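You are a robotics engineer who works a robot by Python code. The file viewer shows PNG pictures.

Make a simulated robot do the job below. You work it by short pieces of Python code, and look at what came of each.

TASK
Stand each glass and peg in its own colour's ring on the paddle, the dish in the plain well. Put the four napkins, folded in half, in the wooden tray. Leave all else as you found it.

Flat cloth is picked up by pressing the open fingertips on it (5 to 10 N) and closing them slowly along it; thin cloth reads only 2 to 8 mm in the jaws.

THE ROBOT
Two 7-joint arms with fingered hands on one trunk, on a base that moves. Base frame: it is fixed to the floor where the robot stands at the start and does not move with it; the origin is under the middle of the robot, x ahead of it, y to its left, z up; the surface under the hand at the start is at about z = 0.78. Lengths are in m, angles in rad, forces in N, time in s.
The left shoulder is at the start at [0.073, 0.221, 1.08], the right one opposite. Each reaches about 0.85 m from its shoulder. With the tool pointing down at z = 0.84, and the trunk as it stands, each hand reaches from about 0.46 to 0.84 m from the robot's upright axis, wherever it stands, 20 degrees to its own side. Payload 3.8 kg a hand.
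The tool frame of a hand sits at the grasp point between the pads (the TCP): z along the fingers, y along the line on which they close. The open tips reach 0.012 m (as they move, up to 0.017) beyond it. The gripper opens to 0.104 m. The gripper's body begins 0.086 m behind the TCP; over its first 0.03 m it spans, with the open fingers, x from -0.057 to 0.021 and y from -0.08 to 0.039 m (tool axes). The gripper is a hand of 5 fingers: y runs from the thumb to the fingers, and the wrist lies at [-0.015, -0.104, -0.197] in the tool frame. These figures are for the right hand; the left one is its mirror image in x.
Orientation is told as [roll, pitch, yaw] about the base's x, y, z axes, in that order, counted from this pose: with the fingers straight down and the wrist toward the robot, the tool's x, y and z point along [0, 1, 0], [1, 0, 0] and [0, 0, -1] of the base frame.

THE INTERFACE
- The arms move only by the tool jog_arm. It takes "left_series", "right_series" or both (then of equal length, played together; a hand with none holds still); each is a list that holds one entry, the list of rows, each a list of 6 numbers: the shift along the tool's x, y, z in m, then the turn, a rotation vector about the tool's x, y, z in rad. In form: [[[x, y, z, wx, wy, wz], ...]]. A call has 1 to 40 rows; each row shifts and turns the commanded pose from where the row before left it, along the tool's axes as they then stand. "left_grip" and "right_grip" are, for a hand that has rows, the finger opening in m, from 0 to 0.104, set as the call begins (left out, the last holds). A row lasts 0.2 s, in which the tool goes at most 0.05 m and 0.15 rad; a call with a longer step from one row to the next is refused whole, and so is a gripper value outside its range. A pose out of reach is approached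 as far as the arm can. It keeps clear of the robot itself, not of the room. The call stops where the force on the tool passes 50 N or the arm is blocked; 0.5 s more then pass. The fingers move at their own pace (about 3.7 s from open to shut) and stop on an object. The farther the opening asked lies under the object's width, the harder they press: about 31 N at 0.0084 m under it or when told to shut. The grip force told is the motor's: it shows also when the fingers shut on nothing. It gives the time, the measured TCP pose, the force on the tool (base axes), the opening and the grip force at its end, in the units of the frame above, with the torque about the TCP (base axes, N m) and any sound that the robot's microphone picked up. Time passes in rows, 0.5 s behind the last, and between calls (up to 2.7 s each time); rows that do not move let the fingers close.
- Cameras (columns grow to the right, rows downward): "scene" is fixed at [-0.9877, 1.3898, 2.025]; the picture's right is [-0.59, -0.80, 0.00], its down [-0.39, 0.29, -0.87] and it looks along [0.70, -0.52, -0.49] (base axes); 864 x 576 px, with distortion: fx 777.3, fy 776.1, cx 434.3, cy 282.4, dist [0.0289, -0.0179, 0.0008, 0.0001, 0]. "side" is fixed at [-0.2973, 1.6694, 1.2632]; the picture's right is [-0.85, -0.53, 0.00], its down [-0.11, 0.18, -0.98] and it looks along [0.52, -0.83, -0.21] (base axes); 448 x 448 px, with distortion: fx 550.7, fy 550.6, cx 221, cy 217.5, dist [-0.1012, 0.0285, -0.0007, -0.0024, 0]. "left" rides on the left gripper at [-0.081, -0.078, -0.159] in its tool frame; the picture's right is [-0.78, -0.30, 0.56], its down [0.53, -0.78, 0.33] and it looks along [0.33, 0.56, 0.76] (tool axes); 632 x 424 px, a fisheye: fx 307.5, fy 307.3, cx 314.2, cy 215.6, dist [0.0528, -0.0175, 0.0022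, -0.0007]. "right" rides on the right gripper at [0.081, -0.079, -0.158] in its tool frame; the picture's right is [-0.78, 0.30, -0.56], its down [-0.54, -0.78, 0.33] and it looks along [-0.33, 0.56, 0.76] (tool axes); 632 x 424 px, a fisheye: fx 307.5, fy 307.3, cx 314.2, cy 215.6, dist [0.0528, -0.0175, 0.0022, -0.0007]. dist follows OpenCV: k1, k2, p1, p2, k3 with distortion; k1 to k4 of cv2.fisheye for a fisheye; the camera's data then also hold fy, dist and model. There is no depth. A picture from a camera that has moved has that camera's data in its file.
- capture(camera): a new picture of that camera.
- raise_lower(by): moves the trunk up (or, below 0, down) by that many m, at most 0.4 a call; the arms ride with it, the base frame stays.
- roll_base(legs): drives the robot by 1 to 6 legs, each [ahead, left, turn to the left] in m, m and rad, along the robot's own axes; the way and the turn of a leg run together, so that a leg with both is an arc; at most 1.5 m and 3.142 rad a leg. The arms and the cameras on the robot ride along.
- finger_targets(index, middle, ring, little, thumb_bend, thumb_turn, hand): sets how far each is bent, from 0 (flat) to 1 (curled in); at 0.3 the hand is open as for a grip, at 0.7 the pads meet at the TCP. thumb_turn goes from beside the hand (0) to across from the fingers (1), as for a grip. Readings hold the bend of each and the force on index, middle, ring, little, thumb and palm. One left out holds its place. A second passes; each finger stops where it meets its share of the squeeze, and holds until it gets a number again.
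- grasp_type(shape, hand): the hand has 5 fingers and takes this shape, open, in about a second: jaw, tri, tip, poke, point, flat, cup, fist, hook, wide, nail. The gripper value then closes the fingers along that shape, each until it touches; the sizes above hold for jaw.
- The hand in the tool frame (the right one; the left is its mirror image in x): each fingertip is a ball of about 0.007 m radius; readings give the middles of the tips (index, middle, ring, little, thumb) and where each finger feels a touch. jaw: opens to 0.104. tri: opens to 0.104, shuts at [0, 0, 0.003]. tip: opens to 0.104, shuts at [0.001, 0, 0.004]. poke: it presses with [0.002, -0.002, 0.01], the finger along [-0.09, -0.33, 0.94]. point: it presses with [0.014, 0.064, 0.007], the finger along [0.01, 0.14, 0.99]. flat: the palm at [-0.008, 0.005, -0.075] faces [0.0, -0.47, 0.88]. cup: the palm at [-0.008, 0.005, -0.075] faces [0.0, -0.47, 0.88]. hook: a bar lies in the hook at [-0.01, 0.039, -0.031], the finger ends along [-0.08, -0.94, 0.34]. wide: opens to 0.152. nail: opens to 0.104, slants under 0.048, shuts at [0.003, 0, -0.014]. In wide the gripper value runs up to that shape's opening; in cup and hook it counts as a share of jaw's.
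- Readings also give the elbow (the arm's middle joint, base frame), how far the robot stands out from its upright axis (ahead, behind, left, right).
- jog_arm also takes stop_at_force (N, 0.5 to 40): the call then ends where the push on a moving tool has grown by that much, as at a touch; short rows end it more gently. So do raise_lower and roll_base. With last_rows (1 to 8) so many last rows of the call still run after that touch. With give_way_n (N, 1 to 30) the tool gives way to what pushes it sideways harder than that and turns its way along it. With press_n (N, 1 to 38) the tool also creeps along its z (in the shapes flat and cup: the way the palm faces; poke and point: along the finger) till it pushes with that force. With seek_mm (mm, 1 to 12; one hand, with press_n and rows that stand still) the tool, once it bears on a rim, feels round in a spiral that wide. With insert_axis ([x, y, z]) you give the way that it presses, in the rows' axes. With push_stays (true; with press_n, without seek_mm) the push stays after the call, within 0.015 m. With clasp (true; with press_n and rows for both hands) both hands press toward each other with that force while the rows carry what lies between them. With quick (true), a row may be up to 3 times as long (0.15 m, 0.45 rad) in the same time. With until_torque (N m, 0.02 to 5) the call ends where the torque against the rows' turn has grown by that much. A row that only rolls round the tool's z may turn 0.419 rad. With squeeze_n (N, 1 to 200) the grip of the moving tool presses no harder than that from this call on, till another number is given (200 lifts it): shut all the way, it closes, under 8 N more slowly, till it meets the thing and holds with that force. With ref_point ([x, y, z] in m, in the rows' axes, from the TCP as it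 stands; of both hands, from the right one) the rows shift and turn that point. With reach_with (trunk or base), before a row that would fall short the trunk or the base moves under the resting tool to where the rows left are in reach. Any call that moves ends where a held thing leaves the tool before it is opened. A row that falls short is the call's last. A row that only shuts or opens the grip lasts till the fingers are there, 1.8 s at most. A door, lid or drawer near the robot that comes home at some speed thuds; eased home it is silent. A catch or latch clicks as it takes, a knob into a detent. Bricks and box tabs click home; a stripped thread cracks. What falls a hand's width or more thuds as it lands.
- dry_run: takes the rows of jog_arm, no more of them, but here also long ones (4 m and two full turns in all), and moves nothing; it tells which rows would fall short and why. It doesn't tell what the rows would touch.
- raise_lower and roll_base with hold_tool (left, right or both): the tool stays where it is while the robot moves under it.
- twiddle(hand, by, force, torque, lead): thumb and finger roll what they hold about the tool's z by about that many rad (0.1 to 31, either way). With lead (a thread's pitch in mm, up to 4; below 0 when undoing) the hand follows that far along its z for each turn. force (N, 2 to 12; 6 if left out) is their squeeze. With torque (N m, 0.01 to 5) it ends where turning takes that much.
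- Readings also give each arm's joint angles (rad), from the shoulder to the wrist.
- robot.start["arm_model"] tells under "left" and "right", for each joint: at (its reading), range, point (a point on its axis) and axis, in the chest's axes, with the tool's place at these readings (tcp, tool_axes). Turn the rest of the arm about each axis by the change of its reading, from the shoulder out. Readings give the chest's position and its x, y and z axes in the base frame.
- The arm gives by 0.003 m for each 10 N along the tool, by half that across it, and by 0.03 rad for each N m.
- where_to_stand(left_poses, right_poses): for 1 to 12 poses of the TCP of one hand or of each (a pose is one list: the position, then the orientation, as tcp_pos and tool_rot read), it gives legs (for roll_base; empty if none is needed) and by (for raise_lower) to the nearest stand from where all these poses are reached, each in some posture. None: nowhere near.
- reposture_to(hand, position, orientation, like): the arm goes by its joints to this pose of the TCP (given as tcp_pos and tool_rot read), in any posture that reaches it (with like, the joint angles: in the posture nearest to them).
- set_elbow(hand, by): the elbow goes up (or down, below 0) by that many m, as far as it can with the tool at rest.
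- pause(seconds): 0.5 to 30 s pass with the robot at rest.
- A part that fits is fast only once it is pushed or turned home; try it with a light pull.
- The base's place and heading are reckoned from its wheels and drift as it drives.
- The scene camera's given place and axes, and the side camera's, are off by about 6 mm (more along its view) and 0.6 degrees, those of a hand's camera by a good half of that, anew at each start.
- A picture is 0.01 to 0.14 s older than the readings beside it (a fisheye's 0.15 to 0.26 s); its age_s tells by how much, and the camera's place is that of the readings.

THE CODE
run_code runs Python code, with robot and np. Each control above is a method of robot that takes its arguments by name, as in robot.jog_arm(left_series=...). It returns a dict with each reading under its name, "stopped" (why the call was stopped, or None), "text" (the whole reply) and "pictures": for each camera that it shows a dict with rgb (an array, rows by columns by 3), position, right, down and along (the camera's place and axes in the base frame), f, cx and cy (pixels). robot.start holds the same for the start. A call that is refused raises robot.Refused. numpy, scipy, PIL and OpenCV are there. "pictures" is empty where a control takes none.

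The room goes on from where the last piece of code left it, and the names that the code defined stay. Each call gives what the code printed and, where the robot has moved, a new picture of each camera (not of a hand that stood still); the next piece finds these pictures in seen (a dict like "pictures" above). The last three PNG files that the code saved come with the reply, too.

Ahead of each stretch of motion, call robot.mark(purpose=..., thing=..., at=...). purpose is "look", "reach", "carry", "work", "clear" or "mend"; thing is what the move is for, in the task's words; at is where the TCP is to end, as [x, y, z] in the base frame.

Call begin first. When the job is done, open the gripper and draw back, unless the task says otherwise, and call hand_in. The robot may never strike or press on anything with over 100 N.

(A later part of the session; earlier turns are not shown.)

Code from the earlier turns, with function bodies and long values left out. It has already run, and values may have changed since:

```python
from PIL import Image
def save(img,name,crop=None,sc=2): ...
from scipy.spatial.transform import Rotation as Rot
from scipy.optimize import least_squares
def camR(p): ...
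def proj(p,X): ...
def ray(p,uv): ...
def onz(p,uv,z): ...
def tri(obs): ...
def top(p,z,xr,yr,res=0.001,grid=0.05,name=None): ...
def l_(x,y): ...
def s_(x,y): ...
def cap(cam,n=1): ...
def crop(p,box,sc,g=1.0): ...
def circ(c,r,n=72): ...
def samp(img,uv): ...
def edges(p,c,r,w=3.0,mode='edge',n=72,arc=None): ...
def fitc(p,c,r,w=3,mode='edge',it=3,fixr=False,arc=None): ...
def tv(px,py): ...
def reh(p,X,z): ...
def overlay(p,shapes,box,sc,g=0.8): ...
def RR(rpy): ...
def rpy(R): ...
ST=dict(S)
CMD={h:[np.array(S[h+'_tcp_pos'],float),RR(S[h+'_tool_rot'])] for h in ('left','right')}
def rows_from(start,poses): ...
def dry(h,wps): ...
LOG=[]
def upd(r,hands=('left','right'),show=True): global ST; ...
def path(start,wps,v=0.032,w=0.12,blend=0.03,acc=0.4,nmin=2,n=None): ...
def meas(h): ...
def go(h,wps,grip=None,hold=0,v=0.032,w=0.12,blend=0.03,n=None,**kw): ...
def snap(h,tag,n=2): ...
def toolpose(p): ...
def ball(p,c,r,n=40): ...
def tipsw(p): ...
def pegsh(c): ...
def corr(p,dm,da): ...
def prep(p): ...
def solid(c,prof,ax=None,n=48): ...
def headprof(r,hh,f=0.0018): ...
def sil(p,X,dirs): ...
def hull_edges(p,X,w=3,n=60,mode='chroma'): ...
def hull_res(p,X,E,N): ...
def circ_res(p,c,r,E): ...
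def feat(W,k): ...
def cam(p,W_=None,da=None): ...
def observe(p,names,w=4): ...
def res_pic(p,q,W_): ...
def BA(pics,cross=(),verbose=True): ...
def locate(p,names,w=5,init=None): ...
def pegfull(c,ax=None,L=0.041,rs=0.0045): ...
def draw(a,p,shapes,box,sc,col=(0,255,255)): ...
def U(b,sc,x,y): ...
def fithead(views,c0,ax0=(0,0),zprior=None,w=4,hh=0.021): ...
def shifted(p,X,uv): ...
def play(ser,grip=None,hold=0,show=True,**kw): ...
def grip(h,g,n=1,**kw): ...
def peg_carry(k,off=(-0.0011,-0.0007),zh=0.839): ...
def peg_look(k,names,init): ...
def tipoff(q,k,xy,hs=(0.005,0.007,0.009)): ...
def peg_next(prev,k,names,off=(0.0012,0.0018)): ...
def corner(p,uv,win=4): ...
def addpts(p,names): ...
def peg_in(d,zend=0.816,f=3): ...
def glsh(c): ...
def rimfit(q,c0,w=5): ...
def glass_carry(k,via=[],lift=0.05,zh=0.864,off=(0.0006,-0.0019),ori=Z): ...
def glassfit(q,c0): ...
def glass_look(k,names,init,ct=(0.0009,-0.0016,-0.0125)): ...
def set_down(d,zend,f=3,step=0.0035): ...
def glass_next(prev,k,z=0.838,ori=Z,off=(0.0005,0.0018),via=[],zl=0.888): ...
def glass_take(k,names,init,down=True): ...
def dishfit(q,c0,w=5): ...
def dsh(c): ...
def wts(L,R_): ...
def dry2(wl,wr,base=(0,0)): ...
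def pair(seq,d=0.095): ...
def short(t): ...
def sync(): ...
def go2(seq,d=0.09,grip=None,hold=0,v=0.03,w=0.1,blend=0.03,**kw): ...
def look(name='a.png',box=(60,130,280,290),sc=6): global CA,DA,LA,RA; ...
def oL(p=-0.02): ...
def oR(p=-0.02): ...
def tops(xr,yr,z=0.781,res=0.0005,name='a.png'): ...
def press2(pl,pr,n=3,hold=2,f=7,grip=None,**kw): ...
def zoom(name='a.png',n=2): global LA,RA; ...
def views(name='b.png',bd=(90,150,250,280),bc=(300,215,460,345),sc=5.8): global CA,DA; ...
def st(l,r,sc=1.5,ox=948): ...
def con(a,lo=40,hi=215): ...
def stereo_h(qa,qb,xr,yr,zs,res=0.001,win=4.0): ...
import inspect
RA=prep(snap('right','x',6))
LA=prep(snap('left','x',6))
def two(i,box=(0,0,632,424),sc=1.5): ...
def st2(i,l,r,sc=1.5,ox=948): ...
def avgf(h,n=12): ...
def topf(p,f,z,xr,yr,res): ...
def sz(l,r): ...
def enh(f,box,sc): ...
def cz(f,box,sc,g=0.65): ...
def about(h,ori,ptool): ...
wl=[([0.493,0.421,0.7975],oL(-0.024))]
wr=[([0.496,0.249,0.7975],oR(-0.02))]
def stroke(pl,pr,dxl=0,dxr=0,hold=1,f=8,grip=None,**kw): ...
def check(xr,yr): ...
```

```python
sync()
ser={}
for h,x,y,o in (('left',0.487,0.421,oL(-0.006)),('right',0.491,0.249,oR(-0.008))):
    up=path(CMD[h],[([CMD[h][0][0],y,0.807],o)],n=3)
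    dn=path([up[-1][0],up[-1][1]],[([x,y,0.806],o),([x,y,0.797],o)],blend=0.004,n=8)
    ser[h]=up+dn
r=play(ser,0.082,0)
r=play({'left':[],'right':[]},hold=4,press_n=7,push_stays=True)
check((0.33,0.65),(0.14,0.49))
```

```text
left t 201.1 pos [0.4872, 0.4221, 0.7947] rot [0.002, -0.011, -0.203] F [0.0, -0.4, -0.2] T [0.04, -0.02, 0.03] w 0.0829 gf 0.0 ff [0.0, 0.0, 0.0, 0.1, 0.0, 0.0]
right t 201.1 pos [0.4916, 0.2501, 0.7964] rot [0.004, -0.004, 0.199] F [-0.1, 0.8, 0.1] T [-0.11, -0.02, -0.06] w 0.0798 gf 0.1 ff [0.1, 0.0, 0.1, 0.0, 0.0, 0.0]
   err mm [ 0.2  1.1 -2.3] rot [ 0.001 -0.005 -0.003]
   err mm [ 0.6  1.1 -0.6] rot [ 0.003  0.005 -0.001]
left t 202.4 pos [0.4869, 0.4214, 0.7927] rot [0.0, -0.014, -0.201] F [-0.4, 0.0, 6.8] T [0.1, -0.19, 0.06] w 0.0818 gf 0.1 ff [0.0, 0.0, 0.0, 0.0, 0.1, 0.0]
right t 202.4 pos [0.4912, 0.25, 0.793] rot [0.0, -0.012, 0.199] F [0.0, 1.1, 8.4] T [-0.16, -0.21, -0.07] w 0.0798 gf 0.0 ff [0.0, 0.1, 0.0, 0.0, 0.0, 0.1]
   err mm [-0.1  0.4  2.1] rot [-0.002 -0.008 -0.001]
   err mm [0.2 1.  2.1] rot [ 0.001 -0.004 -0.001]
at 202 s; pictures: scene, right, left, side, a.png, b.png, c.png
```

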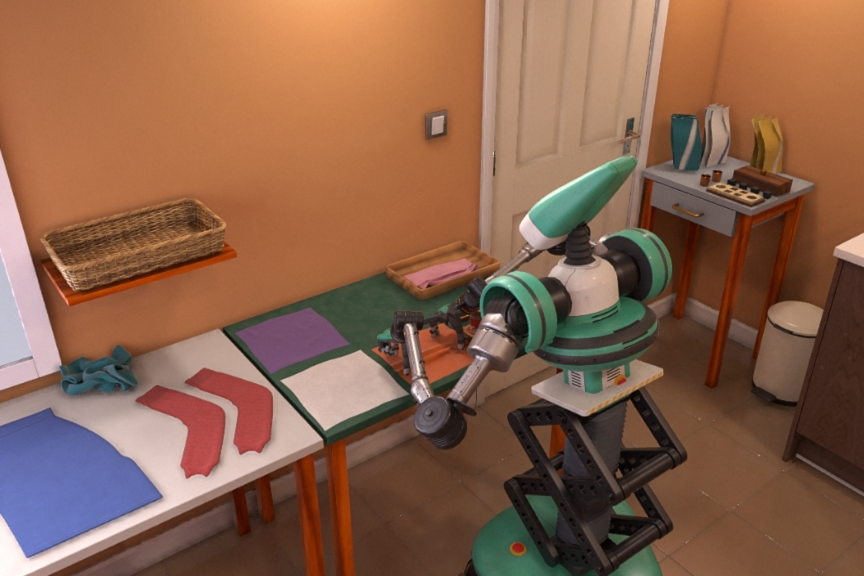

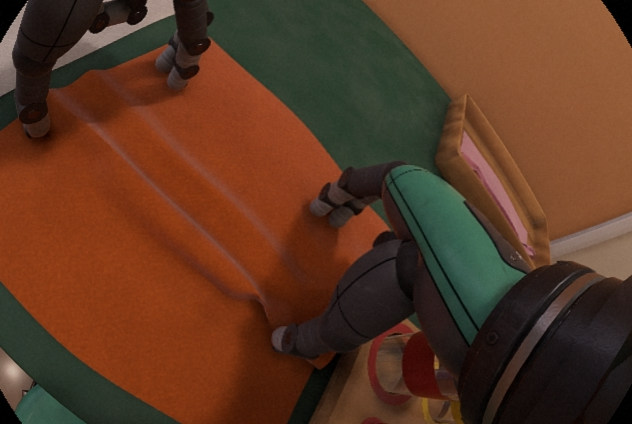

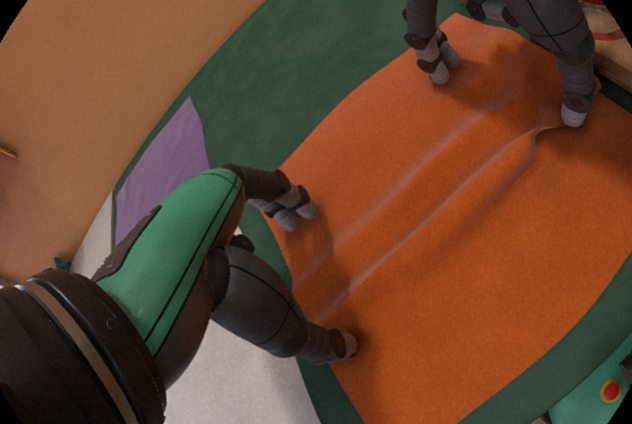

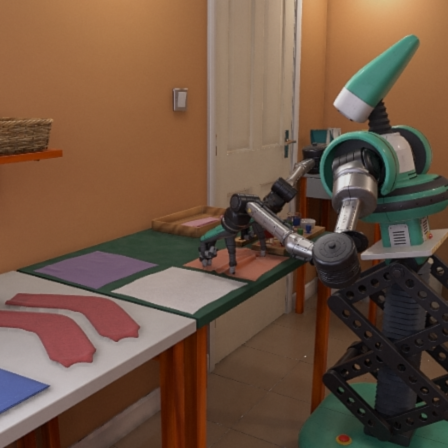

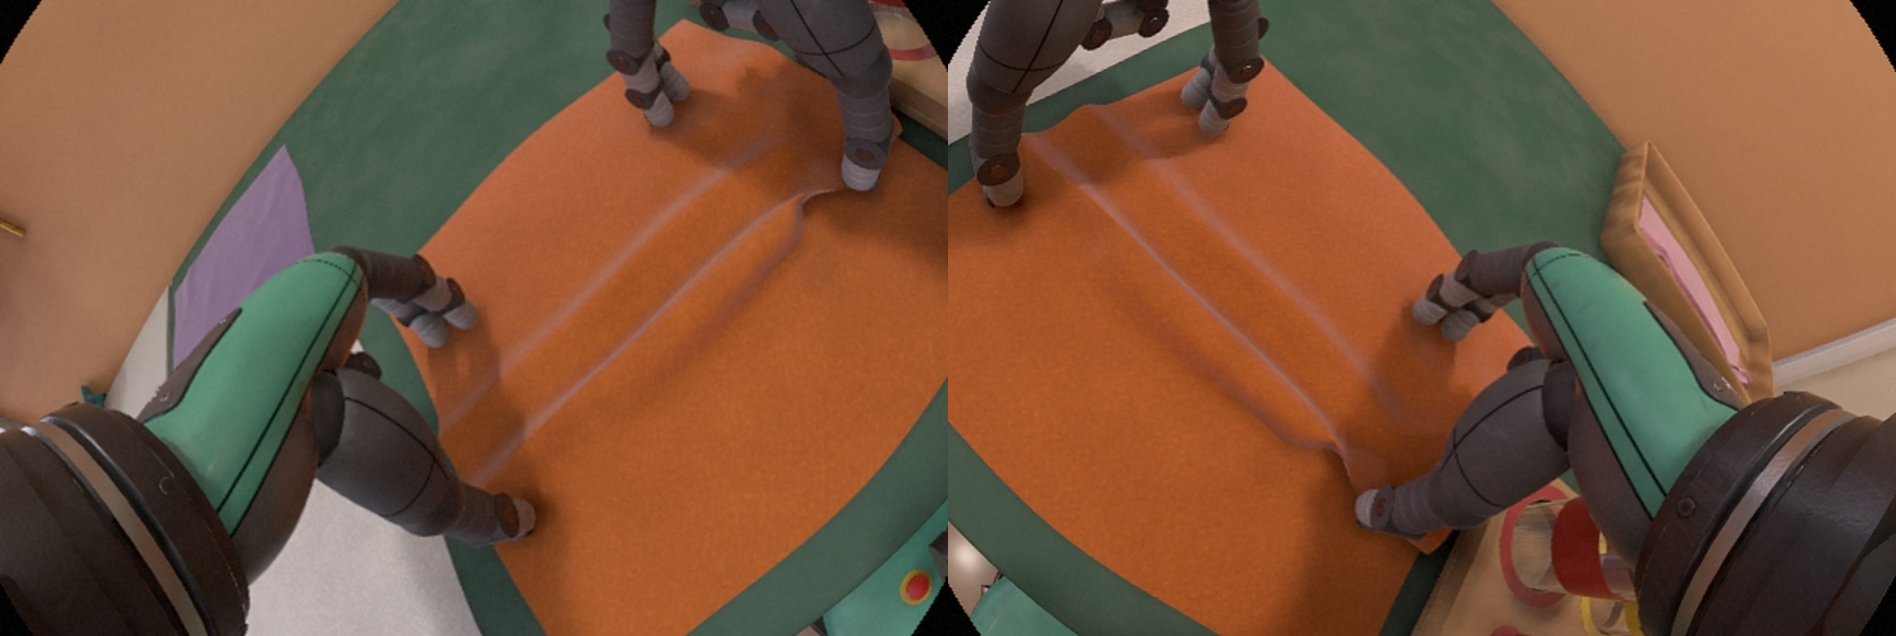

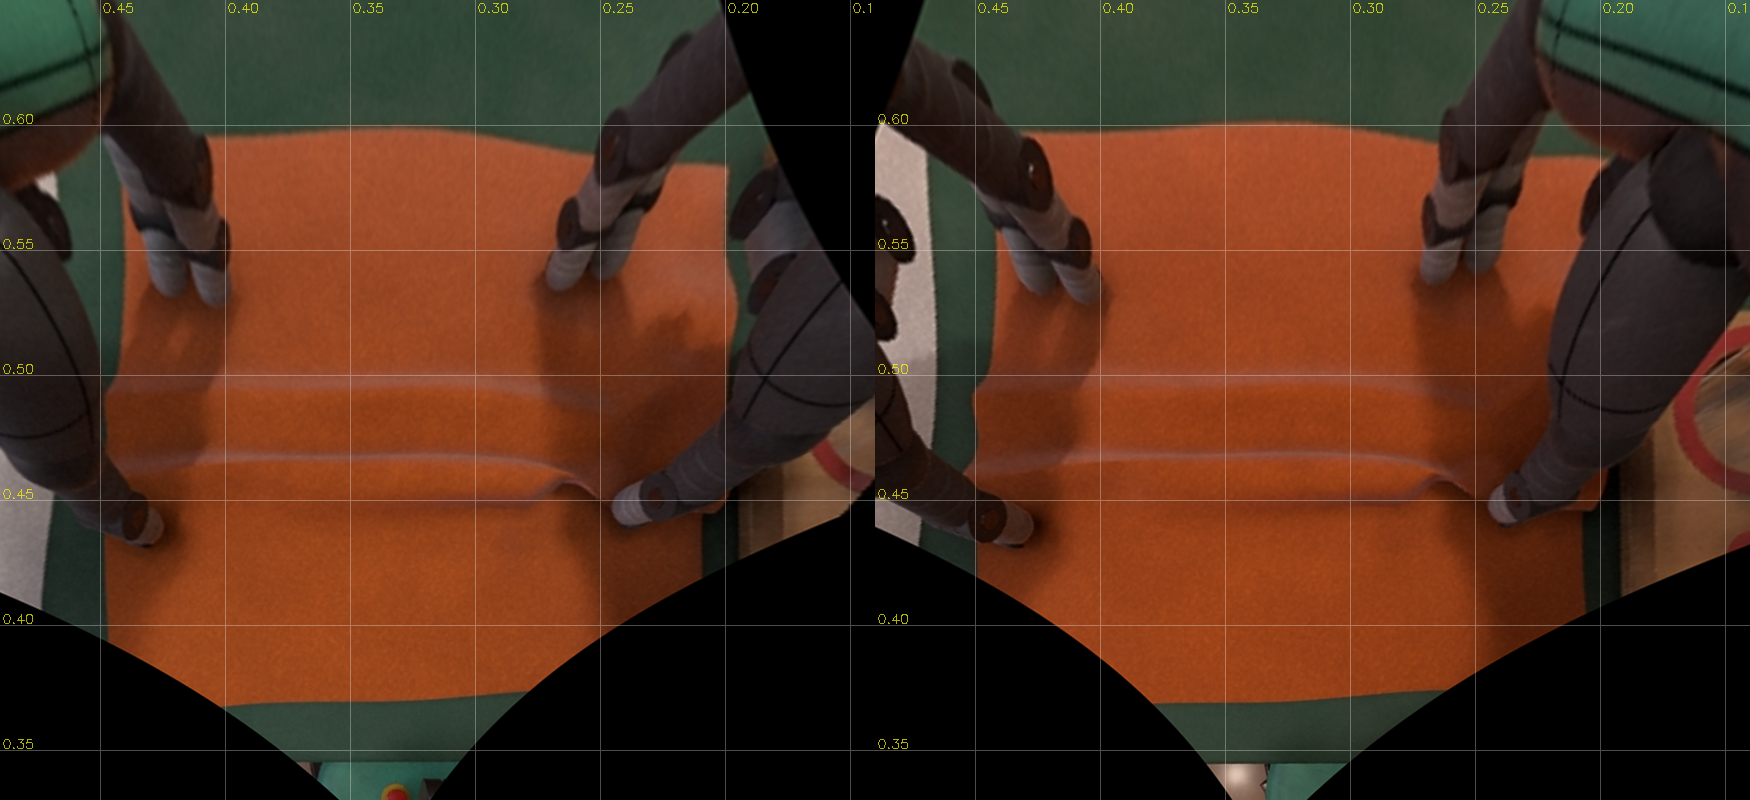

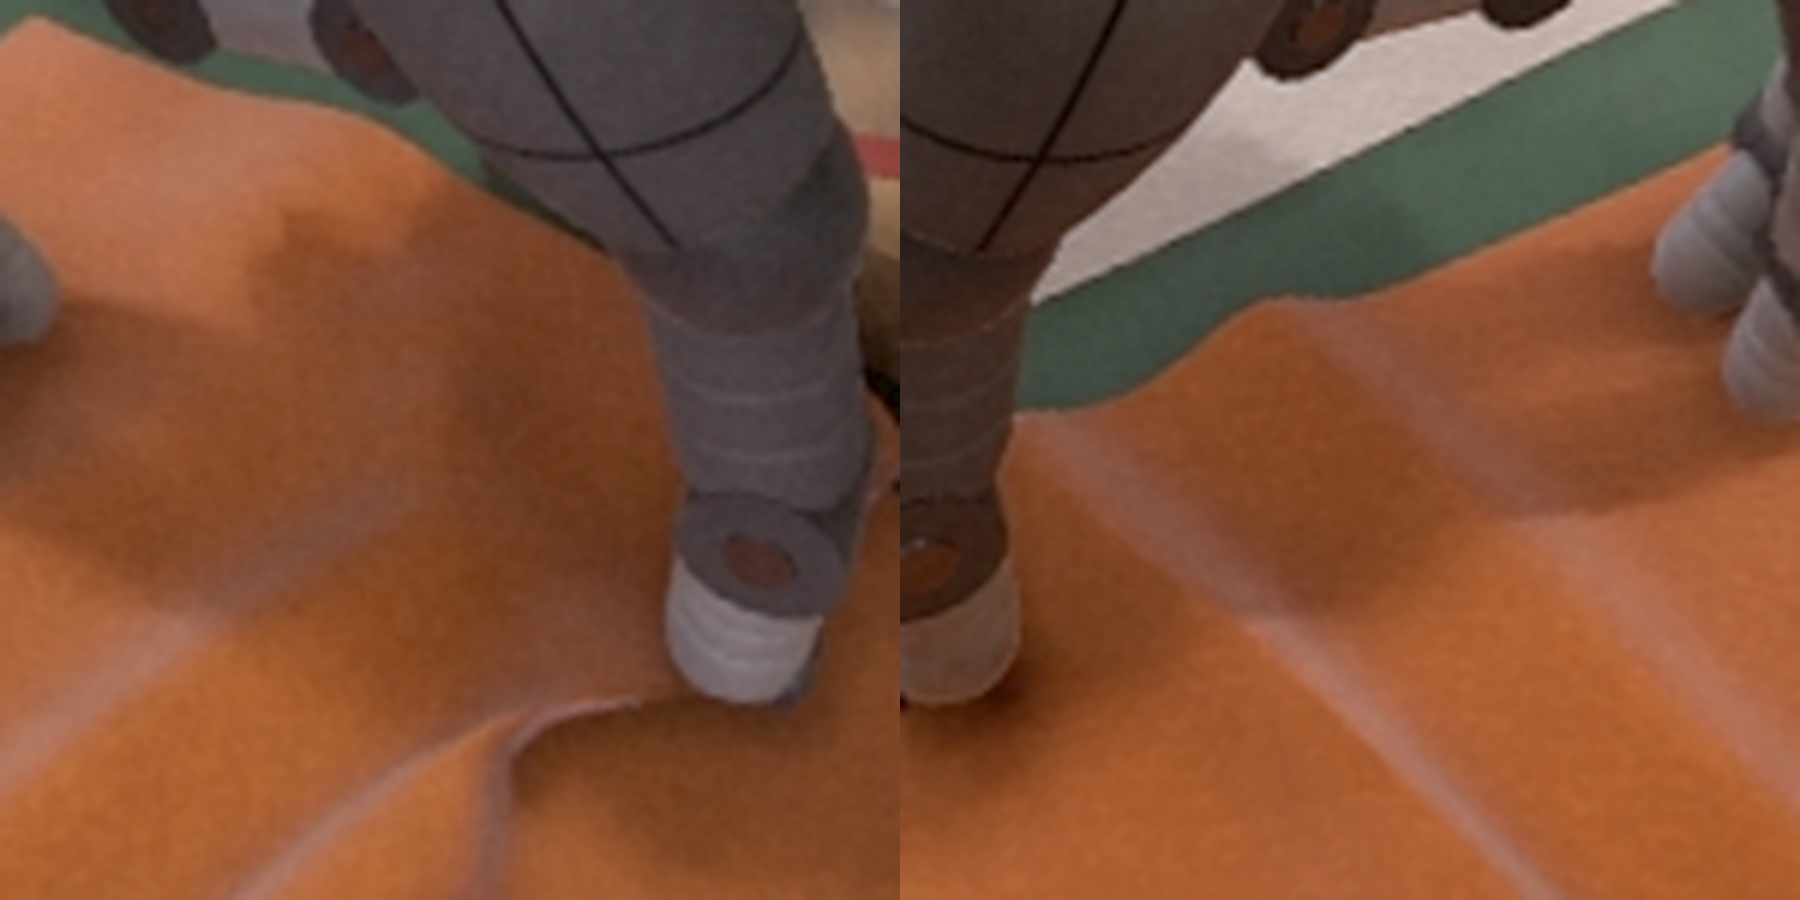

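```python
robot.mark(purpose='work',thing='orange napkin',at=[0.489,0.335,0.793])
r=press2(oL(-0.014),oR(-0.019),n=1,hold=9,f=6,grip=0.04,push_stays=True)
check((0.33,0.65),(0.14,0.49))
```

```text
left t 204.9 pos [0.488, 0.4222, 0.7927] rot [0.002, -0.023, -0.199] F [2.7, 1.1, 7.1] T [0.01, -0.09, 0.09] w 0.0194 gf 1.3 ff [0.1, 0.0, 0.0, 0.0, 0.0, 0.0]
right t 204.9 pos [0.4932, 0.2496, 0.7931] rot [0.002, -0.019, 0.196] F [3.2, -0.1, 9.2] T [-0.05, -0.08, -0.08] w 0.0162 gf 0.9 ff [0.1, 0.0, 0.0, 0.0, 0.0, 0.1]
   err mm [1.  1.2 1.8] rot [ 0.    -0.009  0.001]
   err mm [2.2 0.6 1.8] rot [ 0.002  0.    -0.004]
   left tips [[-0.0074, 0.0123, 0.0033], [0.0088, 0.0161, 0.0029], [0.0007, -0.0161, 0.0021]] touch None
   right tips [[0.0082, 0.0071, 0.0033], [-0.0089, 0.015, 0.0024], [0.0012, -0.0142, 0.0022]] touch None
at 205 s; pictures: scene, right, left, side, a.png, b.png, c.png
```

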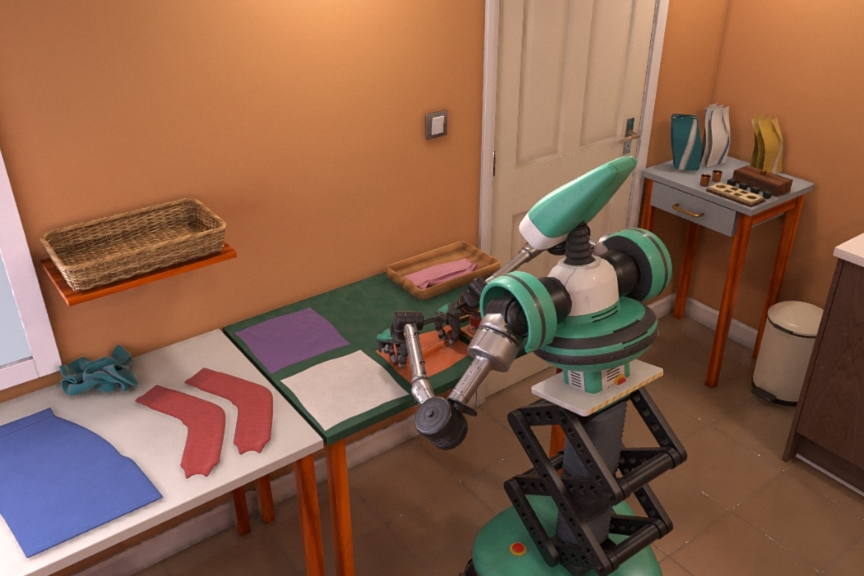

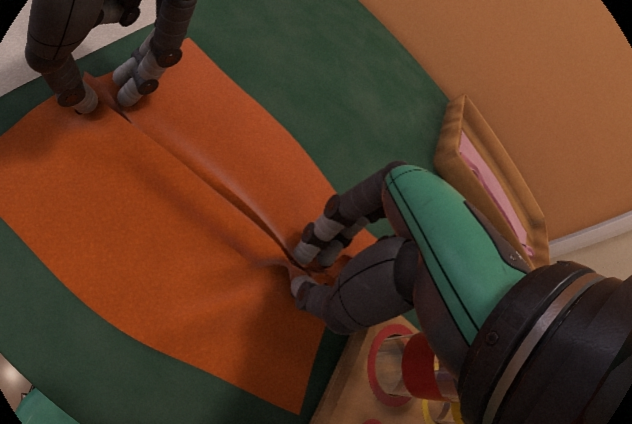

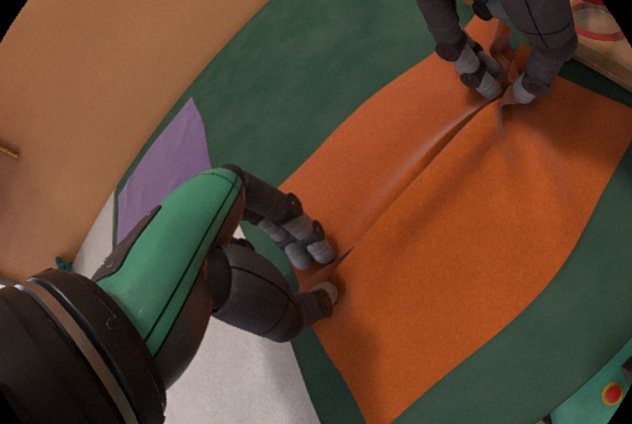

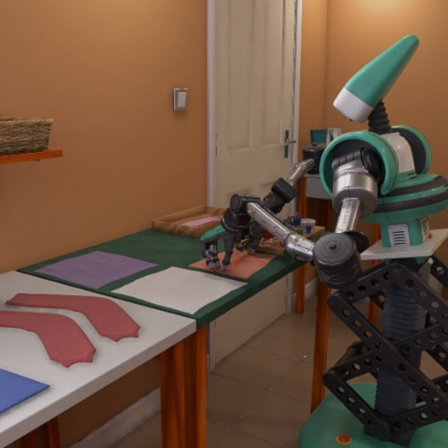

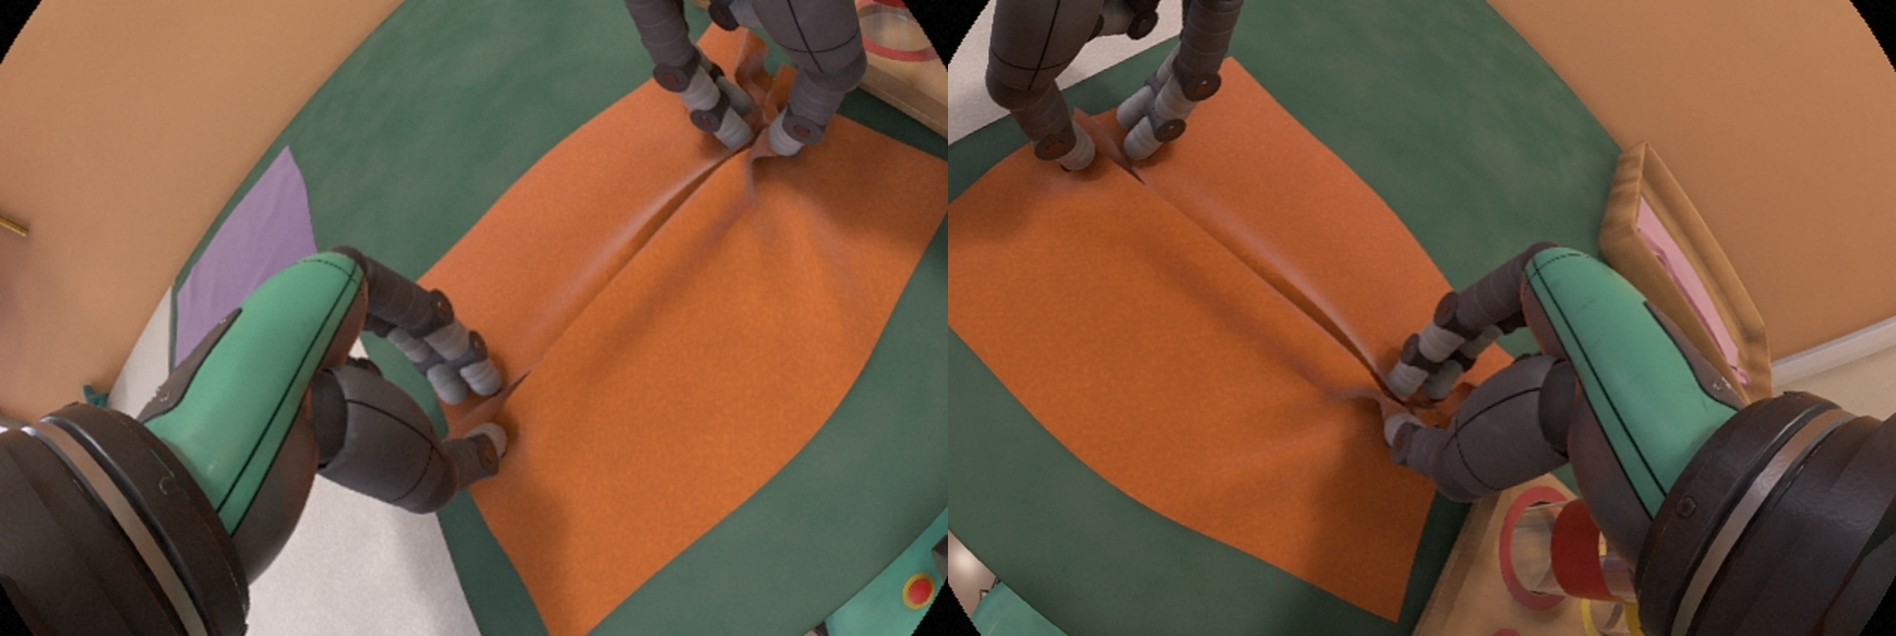

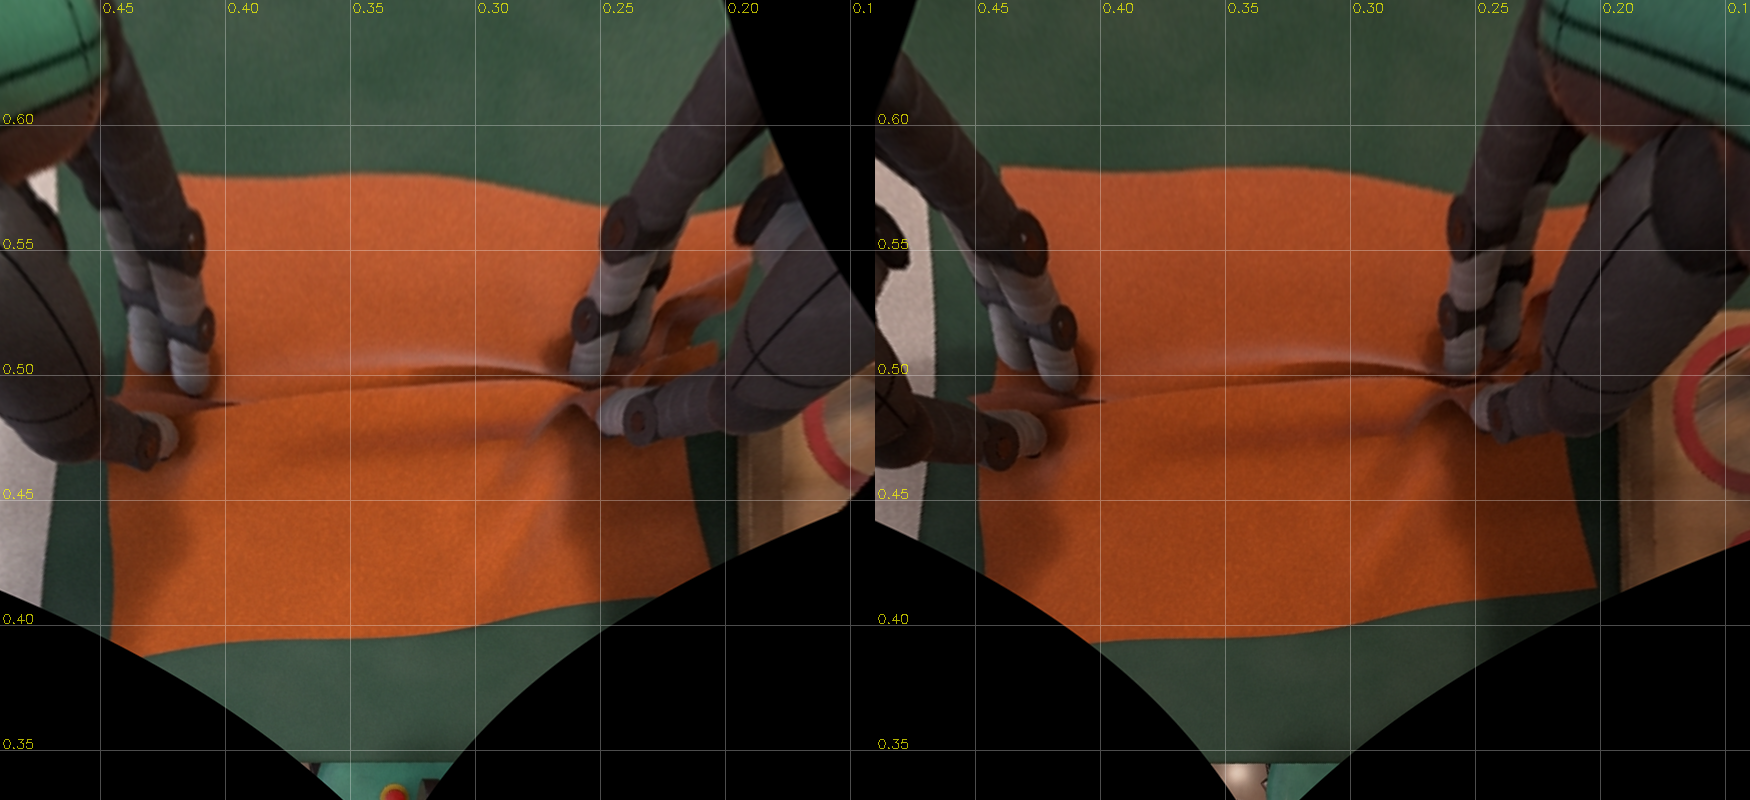

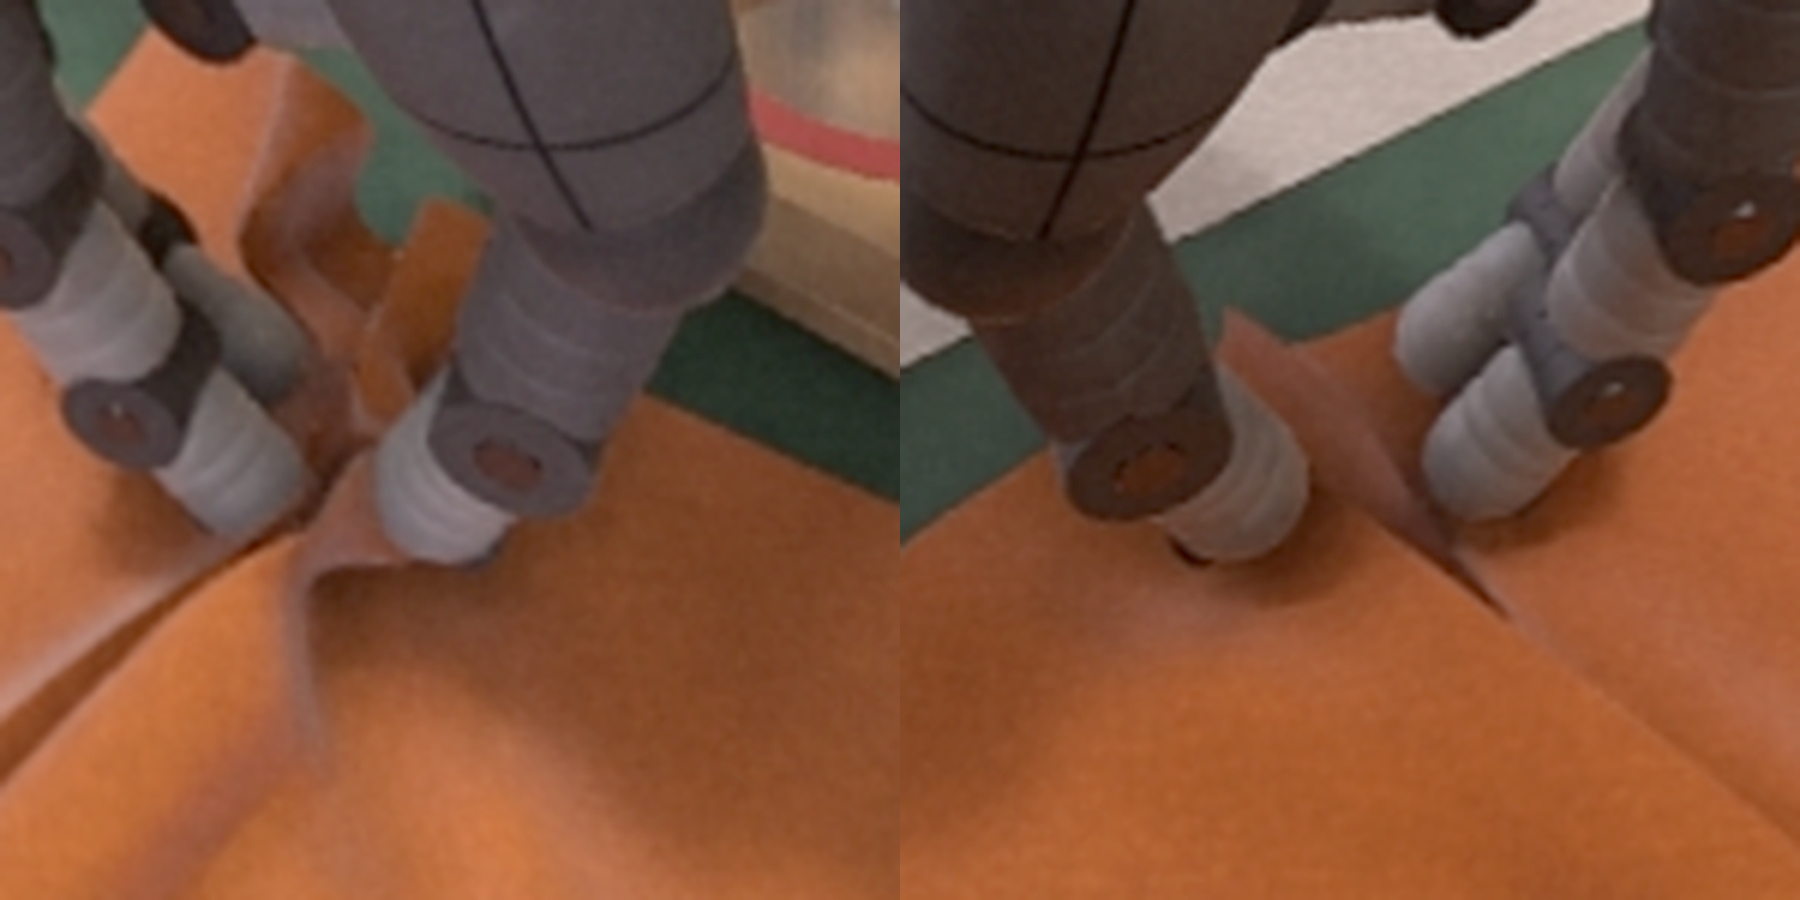

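```python
def eL(p,yaw=0.1): return [0,p,-yaw]
def eR(p,yaw=0.1): return [0,p,yaw]
def poses2(seq,d=0.105,yaw=0.1): return [([x,y+d,z],eL(p,yaw)) for x,y,z,p in seq],[([x,y-d,z],eR(p,yaw)) for x,y,z,p in seq]
seqA=[(0.43,0.333,0.80,-0.3),(0.365,0.333,0.80,-0.3),(0.31,0.325,0.82,-0.7),(0.30,0.325,0.775,-1.0),(0.336,0.325,0.775,-1.0),(0.336,0.325,0.787,-1.0),(0.36,0.325,0.92,-0.8),(0.42,0.325,1.08,-0.6)]
wl,wr=poses2(seqA)
w_=robot.where_to_stand(left_poses=[list(p_)+list(o) for p_,o in wl],right_poses=[list(p_)+list(o) for p_,o in wr]);print(w_['text'][:600])
for b in ((-0.15,0.30),(-0.22,0.30),(-0.28,0.30),(-0.22,0.2),(-0.34,0.30)):
    print(b,dry2(wl,wr,b)[:700])
```

```text
legs: [[-0.15, -0.075, 0.0]]
by: 0.0
(-0.15, 0.3) right hand would fall short: row 3, 4, 5, 6, 7 (row 3: joint 3, 5 at its end (1 is at the shoulder); short by 0.039 m and 0.279 rad; another posture of the arm reaches the last pose; with reach_with the robot looks for a place from which the rows are in reach)
(-0.22, 0.3) right hand would fall short: row 3, 4, 5, 6, 7, 8 (row 3: joint 5 at its end (1 is at the shoulder); short by 0.045 m and 0.297 rad; another posture of the arm reaches the last pose; with reach_with the robot looks for a place from which the rows are in reach)
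(-0.28, 0.3) right hand would fall short: row 3, 4, 5, 6, 7, 8 (row 3: joint 5 at its end (1 is at the shoulder); short by 0.037 m and 0.262 rad; another posture of the arm reaches the last pose; with reach_with the robot looks for a place from which the rows are in reach)
(-0.22, 0.2) right hand would fall short: row 4, 5, 6, 7 (row 4: joint 3, 5 at its end (1 is at the shoulder); short by 0.031 m and 0.209 rad; another posture of the arm reaches the last pose; with reach_with the robot looks for a place from which the rows are in reach)
(-0.34, 0.3) right hand would fall short: row 3, 4, 5, 6, 7, 8 (row 3: joint 5 at its end (1 is at the shoulder); short by 0.036 m and 0.244 rad; another posture of the arm reaches the last pose; with reach_with the robot looks for a place from which the rows are in reach)
at 205 s; pictures: scene, side
```

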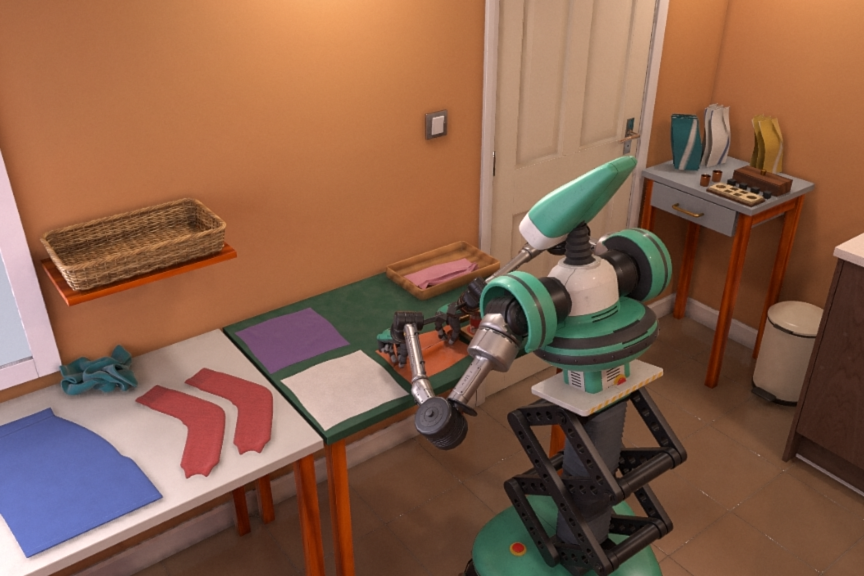

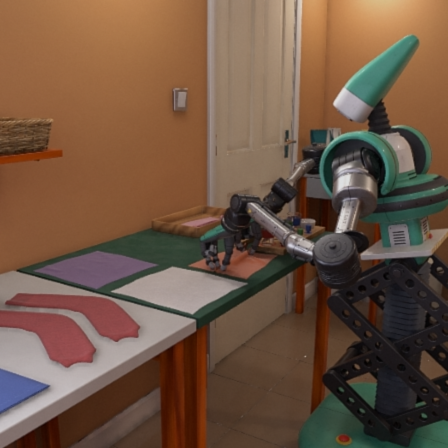

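```python
AM=robot.start['arm_model']
for h in ('left','right'):
    print(h); 
    for k,v in AM[h].items(): print('  ',k,v)
print([k for k in ST if 'joint' in k]); print(ST['left_joints'] if 'left_joints' in ST else None,ST.get('right_joints'),ST['left_elbow'],ST['right_elbow'])
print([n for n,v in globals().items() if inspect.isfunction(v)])
```

```text
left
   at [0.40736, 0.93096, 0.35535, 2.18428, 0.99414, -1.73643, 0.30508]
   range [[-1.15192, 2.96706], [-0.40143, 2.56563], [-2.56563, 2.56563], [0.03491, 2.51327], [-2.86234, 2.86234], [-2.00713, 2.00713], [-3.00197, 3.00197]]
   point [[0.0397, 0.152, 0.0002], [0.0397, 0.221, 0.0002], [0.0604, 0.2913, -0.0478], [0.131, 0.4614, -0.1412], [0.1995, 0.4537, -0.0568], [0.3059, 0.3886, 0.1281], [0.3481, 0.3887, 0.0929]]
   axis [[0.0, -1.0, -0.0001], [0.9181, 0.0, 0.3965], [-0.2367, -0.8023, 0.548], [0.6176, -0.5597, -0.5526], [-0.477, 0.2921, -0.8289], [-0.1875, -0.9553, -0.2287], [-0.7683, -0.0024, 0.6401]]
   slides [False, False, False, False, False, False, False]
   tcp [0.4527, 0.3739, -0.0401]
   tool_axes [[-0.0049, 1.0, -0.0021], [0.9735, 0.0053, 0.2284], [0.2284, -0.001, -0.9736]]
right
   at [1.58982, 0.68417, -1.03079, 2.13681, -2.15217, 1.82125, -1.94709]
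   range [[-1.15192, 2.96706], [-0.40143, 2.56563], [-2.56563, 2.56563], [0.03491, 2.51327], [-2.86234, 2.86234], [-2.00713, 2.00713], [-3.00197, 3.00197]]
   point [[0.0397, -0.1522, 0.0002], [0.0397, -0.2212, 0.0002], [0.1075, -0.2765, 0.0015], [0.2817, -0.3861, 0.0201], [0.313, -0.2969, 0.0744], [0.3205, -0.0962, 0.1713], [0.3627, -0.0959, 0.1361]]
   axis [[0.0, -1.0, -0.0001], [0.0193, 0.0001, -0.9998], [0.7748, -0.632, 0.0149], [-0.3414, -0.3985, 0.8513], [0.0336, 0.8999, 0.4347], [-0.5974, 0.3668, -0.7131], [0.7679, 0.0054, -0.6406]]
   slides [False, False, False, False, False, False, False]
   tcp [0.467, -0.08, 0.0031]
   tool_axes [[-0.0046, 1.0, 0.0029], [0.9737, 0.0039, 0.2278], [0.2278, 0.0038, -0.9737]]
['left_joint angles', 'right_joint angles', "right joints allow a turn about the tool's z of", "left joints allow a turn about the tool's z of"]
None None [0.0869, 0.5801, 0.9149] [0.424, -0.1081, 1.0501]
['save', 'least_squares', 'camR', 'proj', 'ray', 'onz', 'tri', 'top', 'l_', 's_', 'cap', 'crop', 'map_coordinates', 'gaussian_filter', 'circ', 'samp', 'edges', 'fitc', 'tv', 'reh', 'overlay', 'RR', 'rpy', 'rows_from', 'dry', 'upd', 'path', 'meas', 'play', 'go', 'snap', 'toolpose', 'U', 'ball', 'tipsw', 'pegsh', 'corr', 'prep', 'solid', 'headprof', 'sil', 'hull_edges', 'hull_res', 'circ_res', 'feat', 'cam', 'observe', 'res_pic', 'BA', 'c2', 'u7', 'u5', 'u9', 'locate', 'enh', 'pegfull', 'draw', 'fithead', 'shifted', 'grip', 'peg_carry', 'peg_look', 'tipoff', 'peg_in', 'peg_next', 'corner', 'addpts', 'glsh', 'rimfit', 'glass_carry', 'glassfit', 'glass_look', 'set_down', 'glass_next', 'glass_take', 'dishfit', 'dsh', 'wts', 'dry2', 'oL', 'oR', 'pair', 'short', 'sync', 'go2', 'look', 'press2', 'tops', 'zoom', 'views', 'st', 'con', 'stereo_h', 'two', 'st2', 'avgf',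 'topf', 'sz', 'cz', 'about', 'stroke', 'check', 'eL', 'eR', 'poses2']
at 205 s; pictures: none, as the robot has not moved
```

```python
def FK(h,q):
    m=AM[h];R=np.eye(3);t=np.zeros(3);P=[]
    for i in range(7):
        p=R@np.array(m['point'][i])+t;a=R@np.array(m['axis'][i]);P.append(p)
        Ri=Rot.from_rotvec(a/np.linalg.norm(a)*(q[i]-m['at'][i])).as_matrix();R=Ri@R;t=Ri@(t-p)+p
    return R@np.array(m['tcp'])+t,R@np.array(m['tool_axes']).T,np.array(P)
CHR=np.array(ST['chest axes']).T
def chest(base,dz=0): return np.array([base[0]+0.0335,base[1]-0.0005,1.089+dz])
def FKw(h,q,base,dz=0):
    p,R,P=FK(h,q);c=chest(base,dz);return CHR@p+c,CHR@R,P@CHR.T+c
b0=ST['robot x, y, heading'][:2]
for h in ('left','right'):
    q=ST[h+'_joint angles'];p,R,P=FKw(h,q,b0);print(h,q,np.round(p,4),ST[h+'_tcp_pos'],np.round(P[3],3),np.round(P[5],3))
def IK(h,pos,R,base,q0,dz=0,wq=0.002):
    lo,hi=np.array(AM[h]['range']).T
    def f(q):
        p,Rq,_=FKw(h,q,base,dz);return np.r_[(p-pos),0.2*Rot.from_matrix(Rq@R.T).as_rotvec(),wq*(q-q0)]
    s=least_squares(f,np.clip(q0,lo+0.011,hi-0.011),bounds=(lo+0.01,hi-0.01),max_nfev=60)
    return s.x,np.linalg.norm(s.fun[:6])
rng=np.random.default_rng(0)
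def sols(h,pos,o,base,n=40,dz=0):
    lo,hi=np.array(AM[h]['range']).T;out=[]
    for _ in range(n):
        q,e=IK(h,np.array(pos),RR(o),base,rng.uniform(lo,hi),dz,wq=1e-5)
        if e<1e-3: out.append((np.min(np.minimum(q-lo,hi-q)),q,FKw(h,q,base,dz)[2][3]))
    out.sort(key=lambda a:-a[0]);return out
for h,y,o in (('left',0.43,eL(-1.0)),('right',0.22,eR(-1.0))):
    print(h)
    for m_,q,el in sols(h,(0.336,y,0.785),o,(-0.22,0.3),24): print('  %.2f'%m_,np.round(q,2),np.round(el,2))
```

```text
left [-0.23, 0.916, 0.335, 2.368, 0.836, -1.197, 0.276] [0.4883 0.4227 0.7935] [0.488, 0.4222, 0.7927] [0.087 0.58  0.915] [0.384 0.459 0.988]
right [1.709, 0.119, -1.772, 1.871, -2.388, 1.433, -1.461] [0.4935 0.25   0.7938] [0.4932, 0.2496, 0.7931] [ 0.424 -0.108  1.05 ] [0.39  0.214 0.989]
left
  0.51 [ 0.36  0.79 -0.86  2.   -1.17 -0.83  1.79] [-0.1   0.71  0.86]
  0.51 [ 0.06  0.47 -0.46  2.   -1.29 -0.49  1.6 ] [-0.16  0.64  0.81]
  0.51 [ 1.1   0.94 -1.7   2.   -0.96 -1.22  2.04] [0.   0.74 0.95]
  0.51 [ 1.22  0.92 -1.84  2.   -0.92 -1.28  2.08] [0.02 0.74 0.97]
  0.51 [ 0.27  0.73 -0.75  2.    1.94  0.75 -1.39] [-0.11  0.7   0.85]
  0.46 [-0.08  0.06 -0.19  2.   -1.14 -0.11  1.13] [-0.21  0.53  0.79]
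  0.38 [ 1.52  0.83 -2.19  2.    2.34  1.42 -0.93] [0.06 0.72 1.01]
  0.31 [-0.11 -0.09 -0.11  2.   -2.51  0.05  2.4 ] [-0.21  0.49  0.8 ]
  0.29 [-0.11 -0.11 -0.09  2.    0.89 -0.07 -1.02] [-0.21  0.49  0.8 ]
  0.27 [-0.11 -0.13 -0.08  2.    1.02 -0.08 -1.16] [-0.21  0.48  0.8 ]
  0.18 [-0.12 -0.23 -0.03  2.    1.25 -0.16 -1.46] [-0.21  0.45  0.8 ]
right
  0.56 [ 0.96  0.78 -1.55  1.95 -0.97 -1.21  1.9 ] [ 0.   -0.11  0.91]
  0.56 [ 0.87  0.78 -1.45  1.95 -1.   -1.16  1.86] [-0.01 -0.11  0.9 ]
  0.56 [ 0.8   0.77 -1.37  1.95 -1.02 -1.12  1.83] [-0.02 -0.1   0.89]
  0.56 [ 0.29  0.55 -0.79  1.95 -1.22 -0.75  1.61] [-0.11 -0.06  0.82]
  0.56 [ 0.11  0.33 -0.55  1.95 -1.32 -0.52  1.49] [-0.16 -0.    0.8 ]
  0.56 [ 0.04  0.2  -0.45  1.95 -1.36 -0.39  1.42] [-0.18  0.03  0.79]
  0.56 [ 0.05  0.23 -0.46  1.95  1.79  0.41 -1.71] [-0.17  0.03  0.79]
  0.56 [ 0.2   0.45 -0.67  1.95  1.87  0.64 -1.59] [-0.13 -0.03  0.81]
  0.53 [ 1.35  0.73 -1.97  1.95  2.34  1.41 -1.08] [ 0.06 -0.1   0.97]
  0.47 [-0.02  0.07 -0.35  1.95  1.75  0.26 -1.8 ] [-0.19  0.07  0.79]
  0.39 [-0.05 -0.01 -0.31  1.95  1.76  0.18 -1.86] [-0.2   0.09  0.79]
  0.21 [-0.1  -0.19 -0.21  1.95 -0.74 -0.03  0.5 ] [-0.21  0.14  0.8 ]
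  0.07 [-0.12 -0.33 -0.13  1.95 -1.79  0.11  1.45] [-0.21  0.18  0.81]
at 205 s; pictures: none, as the robot has not moved
```

```python
robot.mark(purpose='mend',thing='orange napkin',at=[0.43,0.335,0.82])
sync()
r=go2(([([0.488,0.422,0.825],oL(-0.05))],[([0.488,0.251,0.828],oR(-0.05))]),grip=0.04,v=0.012)
if not r.get('stopped'):
    r=upd(robot.roll_base(legs=[[-0.28,0.16,0.007]],hold_tool='both'));print(r['robot x, y, heading']);sync()
    print([l for l in r['text'].split('\n') if not l.startswith(('left_','right_'))]);print(ST['left_joint angles'],ST['right_joint angles'],ST['left_elbow'],ST['right_elbow'])
look();tops((0.31,0.63),(0.14,0.49),0.781,0.0004,'b.png')
```

```text
STOPPED: stopped in row 4 (left hand): the held thing left the tool; the commanded pose is now the measured one
left t 205.9 pos [0.4866, 0.4218, 0.8134] rot [-0.003, -0.03, -0.199] F [0.1, -0.4, 0.2] T [0.05, 0.01, 0.03] w 0.0322 gf 0.1 ff [0.0, 0.0, 0.0, 0.0, 0.0, 0.1]
right t 205.9 pos [0.4868, 0.2505, 0.815] rot [0.0, -0.038, 0.201] F [-0.2, 0.8, 0.3] T [-0.12, -0.01, -0.07] w 0.0157 gf 0.1 ff [0.1, 0.0, 0.1, 0.0, 0.0, 0.0]
   err mm [-1.4 -0.3 -0. ] rot [-0.002  0.011  0.001]
   err mm [-3.1  0.  -0.5] rot [-0.001  0.001  0.002]
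at 206 s; pictures: scene, right, left, side, a.png, b.png
```

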